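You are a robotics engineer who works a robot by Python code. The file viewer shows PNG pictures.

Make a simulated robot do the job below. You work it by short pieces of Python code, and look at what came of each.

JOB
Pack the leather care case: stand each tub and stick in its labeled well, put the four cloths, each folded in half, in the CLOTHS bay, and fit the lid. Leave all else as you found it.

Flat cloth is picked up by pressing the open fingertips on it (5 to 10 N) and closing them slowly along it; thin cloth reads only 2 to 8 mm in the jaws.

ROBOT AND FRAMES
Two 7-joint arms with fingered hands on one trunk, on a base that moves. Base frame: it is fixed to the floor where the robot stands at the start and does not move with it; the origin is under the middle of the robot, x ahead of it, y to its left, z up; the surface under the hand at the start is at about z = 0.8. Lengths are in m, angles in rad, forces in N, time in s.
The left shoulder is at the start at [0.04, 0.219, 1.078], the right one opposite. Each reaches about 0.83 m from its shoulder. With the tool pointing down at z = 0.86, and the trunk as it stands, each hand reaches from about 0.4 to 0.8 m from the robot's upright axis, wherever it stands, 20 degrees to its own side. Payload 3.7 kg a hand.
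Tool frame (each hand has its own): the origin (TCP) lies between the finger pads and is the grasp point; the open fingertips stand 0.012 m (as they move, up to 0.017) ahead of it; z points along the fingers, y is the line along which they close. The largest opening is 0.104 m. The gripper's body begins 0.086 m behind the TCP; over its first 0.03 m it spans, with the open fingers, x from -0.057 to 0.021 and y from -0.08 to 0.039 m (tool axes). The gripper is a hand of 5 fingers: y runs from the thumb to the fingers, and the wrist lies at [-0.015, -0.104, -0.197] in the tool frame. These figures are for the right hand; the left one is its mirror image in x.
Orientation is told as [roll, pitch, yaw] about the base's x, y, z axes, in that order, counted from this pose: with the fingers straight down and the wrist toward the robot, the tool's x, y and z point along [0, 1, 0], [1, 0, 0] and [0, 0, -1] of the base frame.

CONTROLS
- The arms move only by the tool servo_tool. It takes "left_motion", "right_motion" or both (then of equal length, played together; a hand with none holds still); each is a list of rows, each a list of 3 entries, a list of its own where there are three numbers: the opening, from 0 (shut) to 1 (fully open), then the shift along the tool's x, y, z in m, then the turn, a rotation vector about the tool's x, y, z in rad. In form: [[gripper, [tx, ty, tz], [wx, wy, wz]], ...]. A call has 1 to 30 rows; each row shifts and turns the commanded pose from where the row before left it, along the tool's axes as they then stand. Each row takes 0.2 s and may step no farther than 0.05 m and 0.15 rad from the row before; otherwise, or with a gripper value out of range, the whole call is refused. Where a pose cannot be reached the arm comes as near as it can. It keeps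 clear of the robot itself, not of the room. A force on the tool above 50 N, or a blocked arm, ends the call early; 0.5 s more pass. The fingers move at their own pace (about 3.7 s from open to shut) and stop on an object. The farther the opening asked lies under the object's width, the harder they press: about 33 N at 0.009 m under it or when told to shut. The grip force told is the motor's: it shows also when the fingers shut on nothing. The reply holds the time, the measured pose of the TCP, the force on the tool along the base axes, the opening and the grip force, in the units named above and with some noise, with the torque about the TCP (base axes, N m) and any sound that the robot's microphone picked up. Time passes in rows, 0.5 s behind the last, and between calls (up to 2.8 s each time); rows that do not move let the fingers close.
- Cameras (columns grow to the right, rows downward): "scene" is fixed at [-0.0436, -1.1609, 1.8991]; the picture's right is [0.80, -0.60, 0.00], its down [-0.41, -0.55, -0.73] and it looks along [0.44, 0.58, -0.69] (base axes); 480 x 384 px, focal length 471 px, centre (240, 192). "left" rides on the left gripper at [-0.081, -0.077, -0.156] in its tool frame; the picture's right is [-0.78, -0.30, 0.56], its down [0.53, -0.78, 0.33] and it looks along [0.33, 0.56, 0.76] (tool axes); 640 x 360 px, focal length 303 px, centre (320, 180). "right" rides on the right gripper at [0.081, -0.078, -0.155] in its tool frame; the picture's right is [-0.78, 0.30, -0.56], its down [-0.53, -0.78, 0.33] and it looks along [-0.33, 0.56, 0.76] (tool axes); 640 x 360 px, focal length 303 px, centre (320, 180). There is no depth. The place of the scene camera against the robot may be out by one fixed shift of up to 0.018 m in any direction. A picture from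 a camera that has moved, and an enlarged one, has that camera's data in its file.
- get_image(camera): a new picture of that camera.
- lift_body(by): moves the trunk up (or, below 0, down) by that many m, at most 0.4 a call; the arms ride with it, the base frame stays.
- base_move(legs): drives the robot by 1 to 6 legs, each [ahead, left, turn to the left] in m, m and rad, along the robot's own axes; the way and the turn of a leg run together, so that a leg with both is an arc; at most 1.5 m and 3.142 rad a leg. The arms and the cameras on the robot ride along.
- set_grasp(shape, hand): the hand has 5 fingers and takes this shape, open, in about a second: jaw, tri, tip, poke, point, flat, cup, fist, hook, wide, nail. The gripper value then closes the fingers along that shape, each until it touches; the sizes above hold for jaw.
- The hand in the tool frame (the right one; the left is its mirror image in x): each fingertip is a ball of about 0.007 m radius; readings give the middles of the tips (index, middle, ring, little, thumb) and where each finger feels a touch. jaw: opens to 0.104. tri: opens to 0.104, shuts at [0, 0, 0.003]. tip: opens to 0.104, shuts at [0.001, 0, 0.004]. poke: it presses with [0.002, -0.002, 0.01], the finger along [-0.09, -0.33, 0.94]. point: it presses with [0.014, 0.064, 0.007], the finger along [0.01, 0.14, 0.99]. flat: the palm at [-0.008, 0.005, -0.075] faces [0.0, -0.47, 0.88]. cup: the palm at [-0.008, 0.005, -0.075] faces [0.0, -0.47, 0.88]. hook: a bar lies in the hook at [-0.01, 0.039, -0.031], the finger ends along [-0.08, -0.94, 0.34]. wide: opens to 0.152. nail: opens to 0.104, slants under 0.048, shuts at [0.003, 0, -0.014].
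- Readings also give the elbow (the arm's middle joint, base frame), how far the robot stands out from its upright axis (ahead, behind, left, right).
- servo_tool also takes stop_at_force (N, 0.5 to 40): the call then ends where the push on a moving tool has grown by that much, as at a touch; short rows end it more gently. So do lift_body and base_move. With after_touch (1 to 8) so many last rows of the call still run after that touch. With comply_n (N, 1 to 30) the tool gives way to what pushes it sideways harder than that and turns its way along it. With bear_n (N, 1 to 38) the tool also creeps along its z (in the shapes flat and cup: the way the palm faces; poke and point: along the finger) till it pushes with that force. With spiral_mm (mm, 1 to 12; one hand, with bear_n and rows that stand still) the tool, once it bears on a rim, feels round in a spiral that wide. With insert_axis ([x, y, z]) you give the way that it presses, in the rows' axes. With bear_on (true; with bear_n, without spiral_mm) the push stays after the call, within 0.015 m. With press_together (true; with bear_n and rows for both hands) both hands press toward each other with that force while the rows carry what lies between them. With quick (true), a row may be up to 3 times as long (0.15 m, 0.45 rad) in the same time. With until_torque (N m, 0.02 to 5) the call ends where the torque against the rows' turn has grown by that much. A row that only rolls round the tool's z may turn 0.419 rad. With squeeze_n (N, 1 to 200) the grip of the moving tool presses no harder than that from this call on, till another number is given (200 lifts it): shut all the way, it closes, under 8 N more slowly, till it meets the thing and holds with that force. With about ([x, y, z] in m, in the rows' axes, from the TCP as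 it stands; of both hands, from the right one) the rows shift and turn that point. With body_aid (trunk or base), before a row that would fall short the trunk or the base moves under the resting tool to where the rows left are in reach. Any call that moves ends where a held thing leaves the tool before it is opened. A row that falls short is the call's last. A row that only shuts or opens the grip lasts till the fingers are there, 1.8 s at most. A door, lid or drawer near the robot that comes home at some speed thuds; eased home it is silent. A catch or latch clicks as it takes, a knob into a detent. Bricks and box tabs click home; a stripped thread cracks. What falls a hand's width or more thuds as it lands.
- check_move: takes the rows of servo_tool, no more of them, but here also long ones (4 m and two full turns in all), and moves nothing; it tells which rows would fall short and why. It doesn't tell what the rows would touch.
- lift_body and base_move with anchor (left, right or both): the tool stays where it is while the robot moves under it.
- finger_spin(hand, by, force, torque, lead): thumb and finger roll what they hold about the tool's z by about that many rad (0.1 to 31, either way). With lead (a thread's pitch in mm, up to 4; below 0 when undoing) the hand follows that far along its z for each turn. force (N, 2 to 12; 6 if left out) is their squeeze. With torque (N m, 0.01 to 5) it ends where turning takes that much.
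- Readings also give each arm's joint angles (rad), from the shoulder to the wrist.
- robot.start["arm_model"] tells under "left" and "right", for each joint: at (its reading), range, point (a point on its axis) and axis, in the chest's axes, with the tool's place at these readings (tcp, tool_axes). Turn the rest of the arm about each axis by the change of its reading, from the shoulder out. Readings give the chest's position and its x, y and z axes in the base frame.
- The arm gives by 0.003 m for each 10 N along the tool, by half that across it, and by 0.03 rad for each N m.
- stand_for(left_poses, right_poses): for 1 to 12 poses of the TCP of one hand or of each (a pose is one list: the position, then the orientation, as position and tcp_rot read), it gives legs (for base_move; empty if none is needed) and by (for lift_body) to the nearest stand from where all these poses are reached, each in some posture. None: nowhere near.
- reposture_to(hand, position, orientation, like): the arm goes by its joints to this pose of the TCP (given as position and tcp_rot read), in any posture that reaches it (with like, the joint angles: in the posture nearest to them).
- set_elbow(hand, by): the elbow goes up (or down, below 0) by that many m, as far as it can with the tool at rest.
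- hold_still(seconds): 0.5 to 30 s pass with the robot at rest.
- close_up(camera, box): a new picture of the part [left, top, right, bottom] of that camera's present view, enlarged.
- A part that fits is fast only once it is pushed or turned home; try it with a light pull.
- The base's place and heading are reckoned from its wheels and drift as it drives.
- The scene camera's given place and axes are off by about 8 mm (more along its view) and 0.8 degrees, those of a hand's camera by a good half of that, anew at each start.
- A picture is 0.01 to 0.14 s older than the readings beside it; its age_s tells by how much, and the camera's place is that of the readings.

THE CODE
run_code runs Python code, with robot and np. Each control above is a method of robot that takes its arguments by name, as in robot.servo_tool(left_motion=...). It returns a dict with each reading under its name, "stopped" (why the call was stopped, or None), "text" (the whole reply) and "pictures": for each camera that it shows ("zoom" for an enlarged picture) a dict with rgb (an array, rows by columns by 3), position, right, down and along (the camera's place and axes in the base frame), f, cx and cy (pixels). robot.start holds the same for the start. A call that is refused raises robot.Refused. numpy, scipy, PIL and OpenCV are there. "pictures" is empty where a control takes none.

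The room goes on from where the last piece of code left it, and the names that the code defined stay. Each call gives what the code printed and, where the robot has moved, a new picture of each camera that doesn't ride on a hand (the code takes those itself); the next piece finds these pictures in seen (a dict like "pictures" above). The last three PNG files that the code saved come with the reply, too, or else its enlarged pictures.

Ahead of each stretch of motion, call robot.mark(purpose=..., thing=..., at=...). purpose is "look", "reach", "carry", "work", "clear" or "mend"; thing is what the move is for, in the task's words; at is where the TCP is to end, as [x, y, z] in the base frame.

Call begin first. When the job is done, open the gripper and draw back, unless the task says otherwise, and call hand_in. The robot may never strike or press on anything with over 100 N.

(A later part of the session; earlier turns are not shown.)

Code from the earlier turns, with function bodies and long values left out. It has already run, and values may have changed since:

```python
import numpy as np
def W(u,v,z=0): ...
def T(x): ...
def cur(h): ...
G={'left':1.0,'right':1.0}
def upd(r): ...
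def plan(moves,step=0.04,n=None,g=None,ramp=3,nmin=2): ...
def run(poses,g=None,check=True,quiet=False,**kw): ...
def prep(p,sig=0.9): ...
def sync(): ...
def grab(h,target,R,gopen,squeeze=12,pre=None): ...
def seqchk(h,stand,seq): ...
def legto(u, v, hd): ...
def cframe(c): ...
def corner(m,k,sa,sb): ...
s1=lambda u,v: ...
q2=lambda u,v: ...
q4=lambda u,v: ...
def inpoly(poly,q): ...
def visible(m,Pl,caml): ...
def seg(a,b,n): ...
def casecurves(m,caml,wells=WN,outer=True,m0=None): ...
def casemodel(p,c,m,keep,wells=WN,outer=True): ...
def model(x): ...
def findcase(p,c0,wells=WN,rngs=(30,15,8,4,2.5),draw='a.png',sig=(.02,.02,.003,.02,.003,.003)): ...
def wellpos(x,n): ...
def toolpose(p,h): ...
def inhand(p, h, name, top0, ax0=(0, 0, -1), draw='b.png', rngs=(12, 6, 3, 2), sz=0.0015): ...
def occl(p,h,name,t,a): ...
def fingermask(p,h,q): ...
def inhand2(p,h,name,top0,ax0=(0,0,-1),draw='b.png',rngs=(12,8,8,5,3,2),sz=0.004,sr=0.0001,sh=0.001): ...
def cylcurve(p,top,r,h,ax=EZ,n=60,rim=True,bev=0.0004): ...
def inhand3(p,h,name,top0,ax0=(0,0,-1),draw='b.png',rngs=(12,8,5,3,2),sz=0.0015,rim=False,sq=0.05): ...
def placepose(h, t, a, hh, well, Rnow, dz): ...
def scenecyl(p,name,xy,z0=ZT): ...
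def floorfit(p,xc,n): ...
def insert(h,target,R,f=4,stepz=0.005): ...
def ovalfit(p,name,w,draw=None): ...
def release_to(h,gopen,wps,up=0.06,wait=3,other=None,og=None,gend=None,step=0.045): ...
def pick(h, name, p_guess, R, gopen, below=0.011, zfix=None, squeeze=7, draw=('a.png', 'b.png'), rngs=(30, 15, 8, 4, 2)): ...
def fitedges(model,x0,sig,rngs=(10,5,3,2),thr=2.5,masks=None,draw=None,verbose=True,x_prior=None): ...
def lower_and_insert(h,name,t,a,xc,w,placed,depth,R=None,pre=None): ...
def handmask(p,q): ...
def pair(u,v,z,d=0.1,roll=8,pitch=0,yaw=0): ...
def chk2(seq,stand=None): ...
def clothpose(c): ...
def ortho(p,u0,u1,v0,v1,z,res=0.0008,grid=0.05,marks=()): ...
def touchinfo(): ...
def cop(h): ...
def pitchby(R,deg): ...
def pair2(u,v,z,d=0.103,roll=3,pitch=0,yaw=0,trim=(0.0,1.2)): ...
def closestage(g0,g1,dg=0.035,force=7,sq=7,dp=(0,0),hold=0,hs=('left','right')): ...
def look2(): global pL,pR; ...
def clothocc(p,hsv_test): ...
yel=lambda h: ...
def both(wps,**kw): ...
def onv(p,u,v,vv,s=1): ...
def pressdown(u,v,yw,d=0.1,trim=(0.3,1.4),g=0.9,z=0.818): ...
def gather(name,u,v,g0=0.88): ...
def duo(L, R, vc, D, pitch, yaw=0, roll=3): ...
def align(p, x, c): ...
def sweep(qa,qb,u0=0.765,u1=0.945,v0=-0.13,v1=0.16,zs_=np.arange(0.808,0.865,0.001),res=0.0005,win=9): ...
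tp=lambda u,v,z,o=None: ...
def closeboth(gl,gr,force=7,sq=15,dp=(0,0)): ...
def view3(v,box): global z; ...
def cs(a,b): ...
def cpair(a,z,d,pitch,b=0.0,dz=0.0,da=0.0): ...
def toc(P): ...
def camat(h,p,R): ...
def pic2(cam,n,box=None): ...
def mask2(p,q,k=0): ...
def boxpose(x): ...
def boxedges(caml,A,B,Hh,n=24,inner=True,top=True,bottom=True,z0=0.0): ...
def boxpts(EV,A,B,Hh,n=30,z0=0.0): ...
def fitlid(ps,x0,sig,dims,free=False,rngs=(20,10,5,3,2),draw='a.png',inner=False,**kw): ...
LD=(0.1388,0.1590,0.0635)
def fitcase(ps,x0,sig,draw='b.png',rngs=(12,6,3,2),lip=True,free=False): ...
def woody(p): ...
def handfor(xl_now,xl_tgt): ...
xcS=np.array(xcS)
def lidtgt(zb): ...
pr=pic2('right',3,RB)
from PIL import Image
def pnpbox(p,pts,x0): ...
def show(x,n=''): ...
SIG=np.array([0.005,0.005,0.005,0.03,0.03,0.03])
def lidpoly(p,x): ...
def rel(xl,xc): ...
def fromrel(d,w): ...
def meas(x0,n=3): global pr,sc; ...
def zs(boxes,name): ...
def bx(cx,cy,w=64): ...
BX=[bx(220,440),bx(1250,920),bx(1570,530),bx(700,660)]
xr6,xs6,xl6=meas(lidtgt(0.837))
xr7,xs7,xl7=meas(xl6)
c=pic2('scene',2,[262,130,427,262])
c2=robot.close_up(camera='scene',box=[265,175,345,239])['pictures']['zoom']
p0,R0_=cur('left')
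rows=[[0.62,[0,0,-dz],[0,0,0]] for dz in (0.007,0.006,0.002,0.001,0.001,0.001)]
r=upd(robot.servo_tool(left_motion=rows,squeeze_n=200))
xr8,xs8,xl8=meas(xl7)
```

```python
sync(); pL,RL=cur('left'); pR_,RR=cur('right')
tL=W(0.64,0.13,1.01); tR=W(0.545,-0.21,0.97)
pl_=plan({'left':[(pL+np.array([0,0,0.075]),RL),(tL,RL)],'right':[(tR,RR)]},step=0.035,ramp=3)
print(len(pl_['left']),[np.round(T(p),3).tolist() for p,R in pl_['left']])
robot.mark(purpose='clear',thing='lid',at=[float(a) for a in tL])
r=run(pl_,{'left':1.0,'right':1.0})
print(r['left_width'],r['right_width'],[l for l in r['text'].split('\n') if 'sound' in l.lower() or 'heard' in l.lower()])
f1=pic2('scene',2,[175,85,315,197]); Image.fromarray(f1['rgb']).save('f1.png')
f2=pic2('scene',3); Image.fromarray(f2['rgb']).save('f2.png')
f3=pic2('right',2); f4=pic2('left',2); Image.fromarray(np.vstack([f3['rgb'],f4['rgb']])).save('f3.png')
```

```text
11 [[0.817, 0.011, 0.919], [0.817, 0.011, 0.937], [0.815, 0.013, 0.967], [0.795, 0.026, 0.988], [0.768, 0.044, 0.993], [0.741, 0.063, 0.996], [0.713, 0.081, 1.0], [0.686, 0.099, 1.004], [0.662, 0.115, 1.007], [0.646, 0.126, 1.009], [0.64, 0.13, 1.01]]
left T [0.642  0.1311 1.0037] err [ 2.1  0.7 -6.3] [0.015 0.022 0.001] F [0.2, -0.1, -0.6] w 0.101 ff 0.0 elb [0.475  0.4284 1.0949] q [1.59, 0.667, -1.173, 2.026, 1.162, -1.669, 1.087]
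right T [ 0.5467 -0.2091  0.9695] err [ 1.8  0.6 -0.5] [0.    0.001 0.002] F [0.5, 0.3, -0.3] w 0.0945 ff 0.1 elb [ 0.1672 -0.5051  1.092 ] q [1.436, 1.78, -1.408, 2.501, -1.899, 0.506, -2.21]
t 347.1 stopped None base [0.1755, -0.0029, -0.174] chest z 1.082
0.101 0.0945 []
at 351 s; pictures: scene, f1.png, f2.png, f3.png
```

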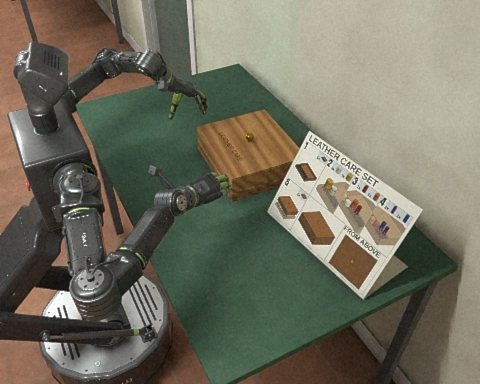

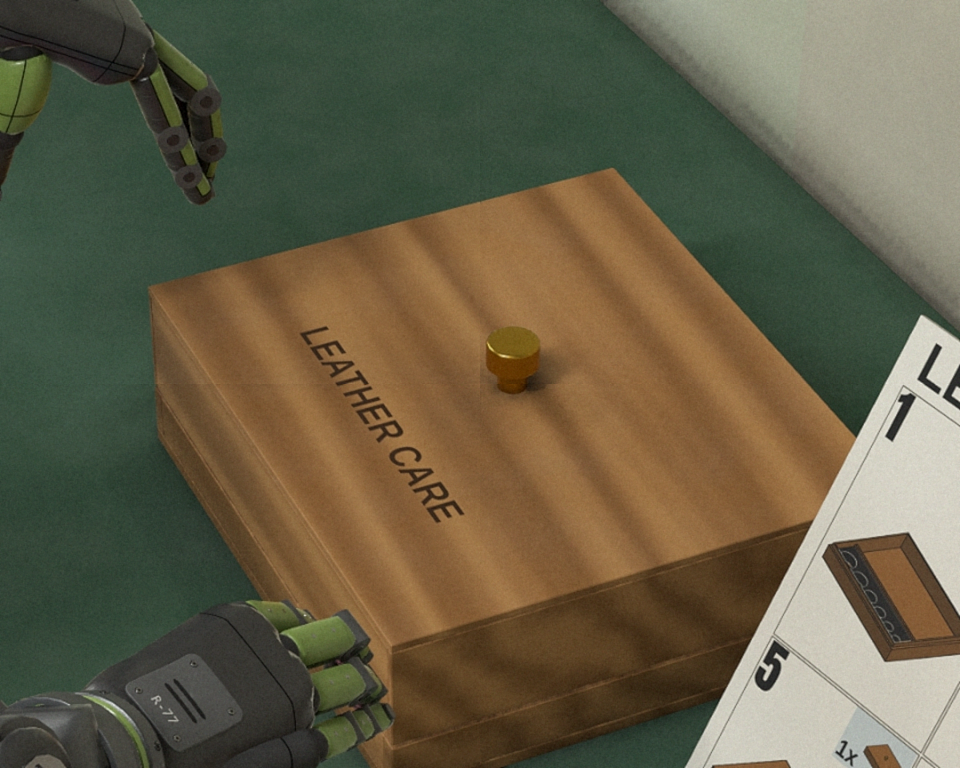

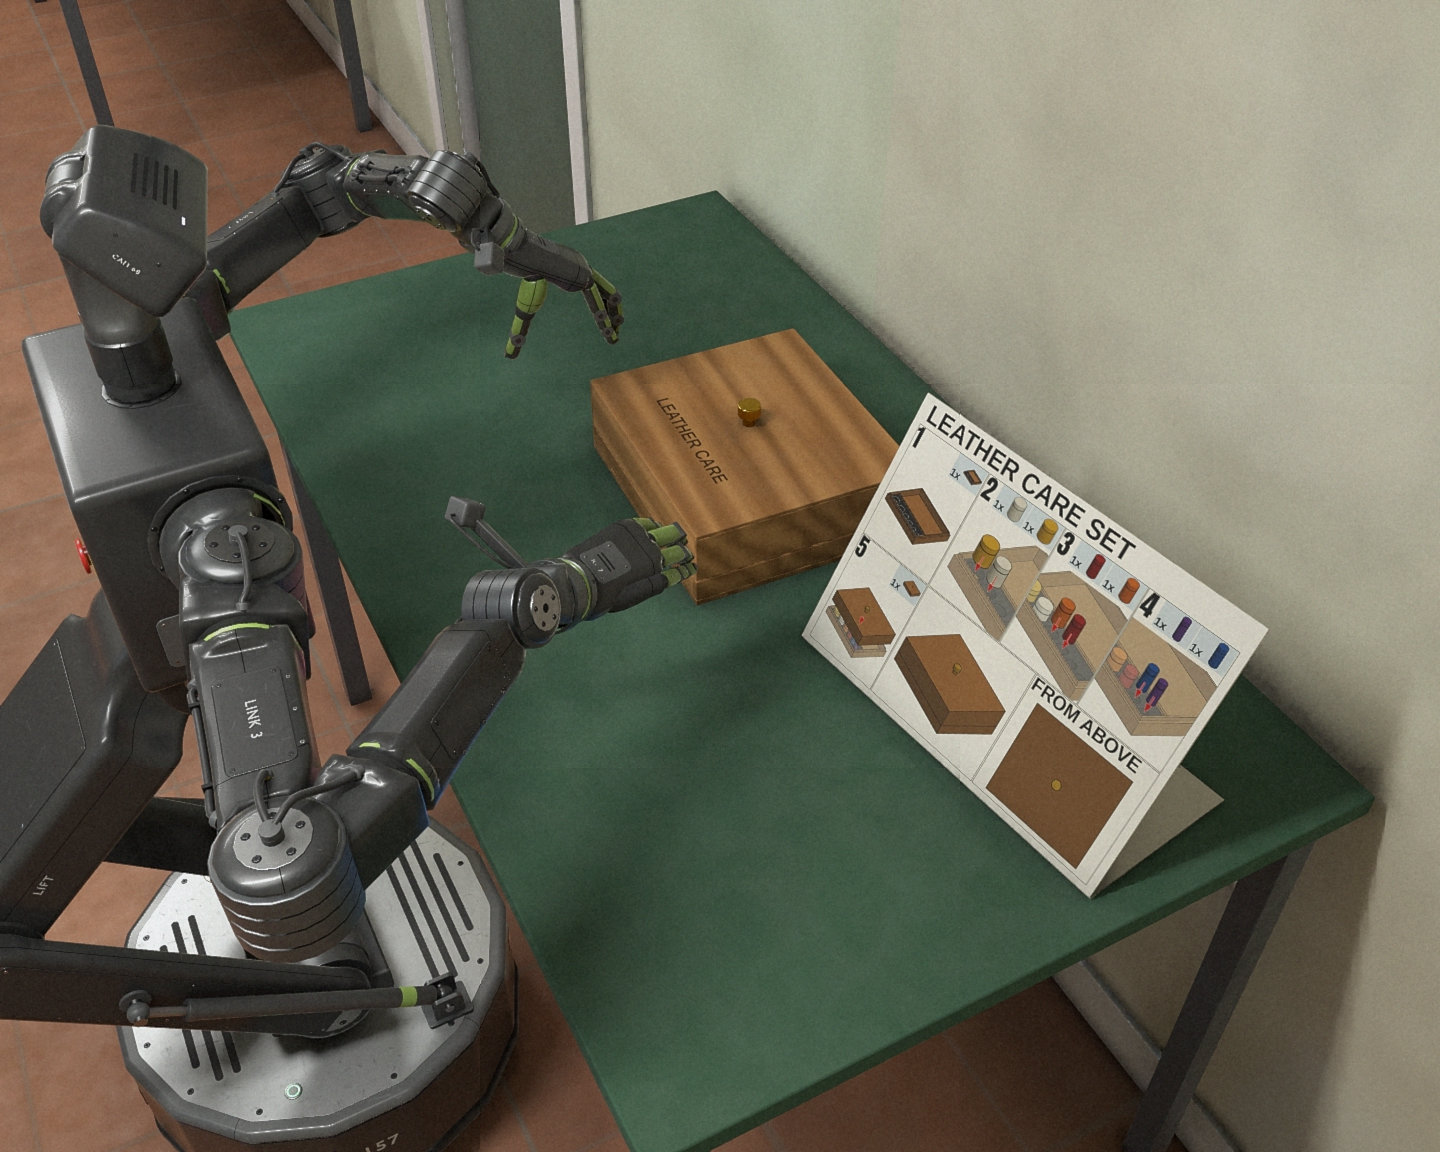

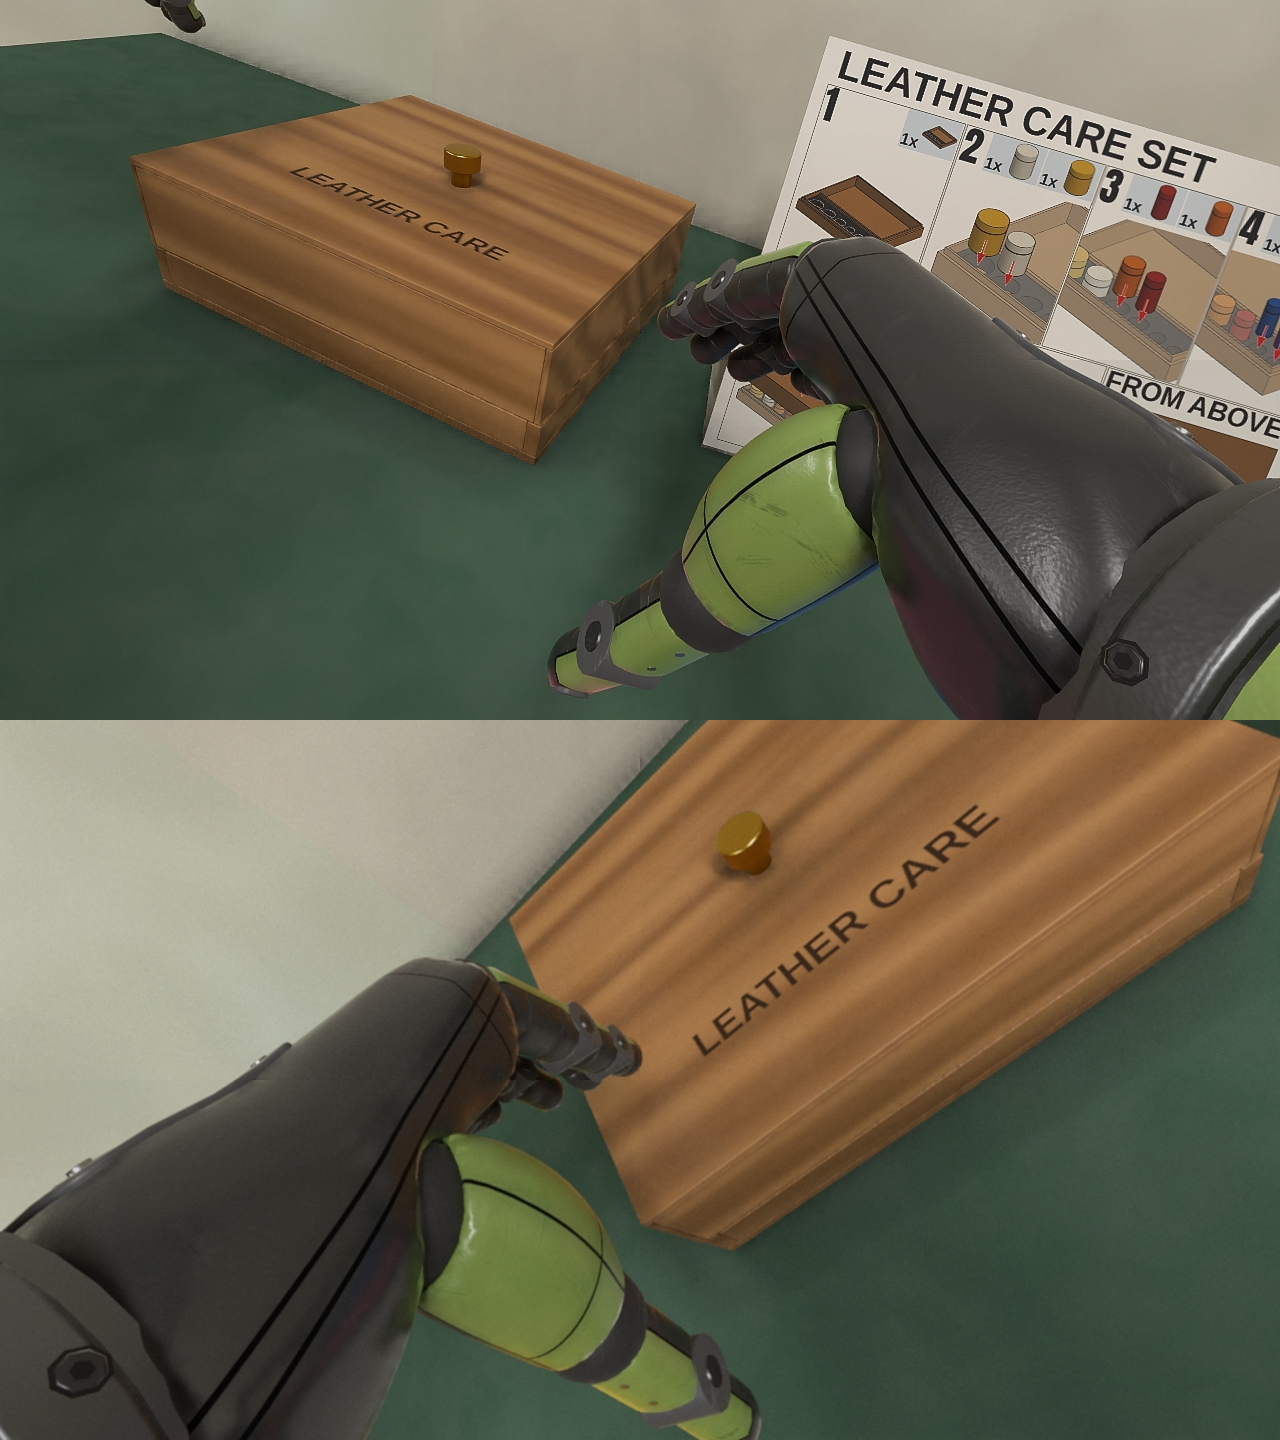

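```python
g1=pic2('scene',2,[175,85,315,197])
g1['occ']=[[(925,305),(960,300),(960,768),(675,768)],[(0,690),(210,590),(360,595),(405,720),(380,768),(0,768)]]
xf=fitlid([g1],xs8,SIG,LD,rngs=(4,3,2),draw=None); d,w=rel(xf,xcS)
print('lid rel. to case (mm)',np.round(d*1000,1),'deg',np.round(np.degrees(w),2))
s0=robot.start['pictures']['scene']['rgb']; s1=robot.get_image(camera='scene')['pictures']['scene']['rgb']
Image.fromarray(np.hstack([s0,s1]).astype(np.uint8)).resize((1920,768),Image.LANCZOS).save('cmp.png')
print(T(cur('left')[0]),T(cur('right')[0]))
```

```text
fit n 96 inl 96 med 0.08 x [ 0.8154 -0.1217  0.8376 -0.2175  0.0111  0.0047] sd [0.001  0.0012 0.0011 0.0029 0.0019 0.003 ]
  quality 0.93
lid rel. to case (mm) [ 0.9  1.9 35.6] deg [0.57 0.4  0.43]
[0.642  0.1311 1.0037] [ 0.5467 -0.2091  0.9695]
at 354 s; pictures: cmp.png
```

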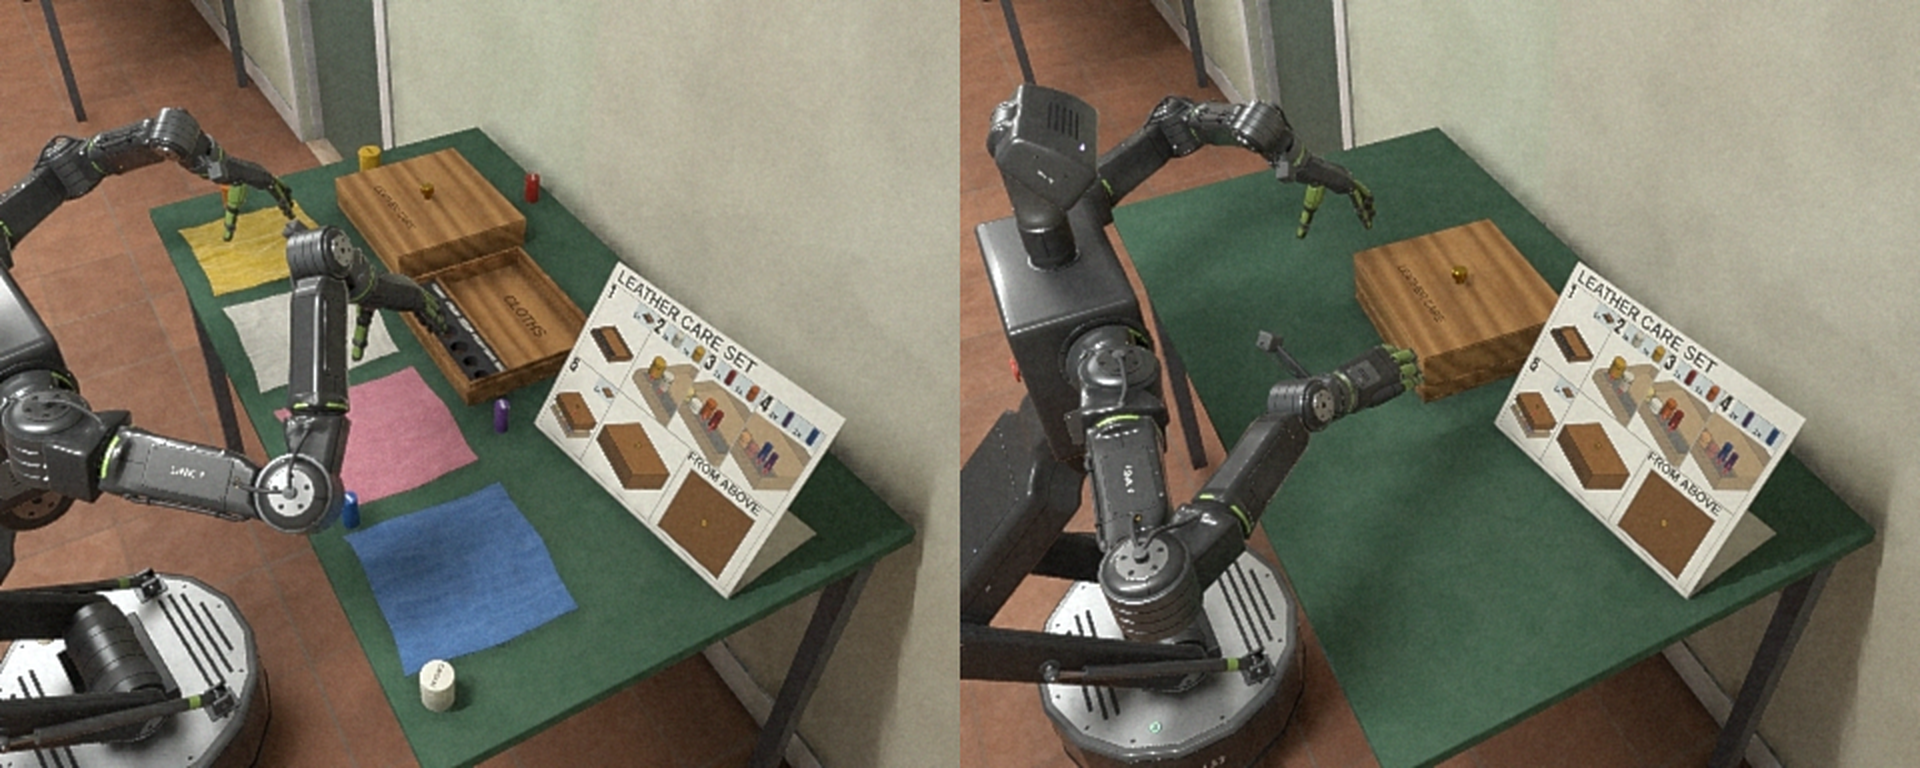

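Request:
hand_in()

```text
Handed in.
```

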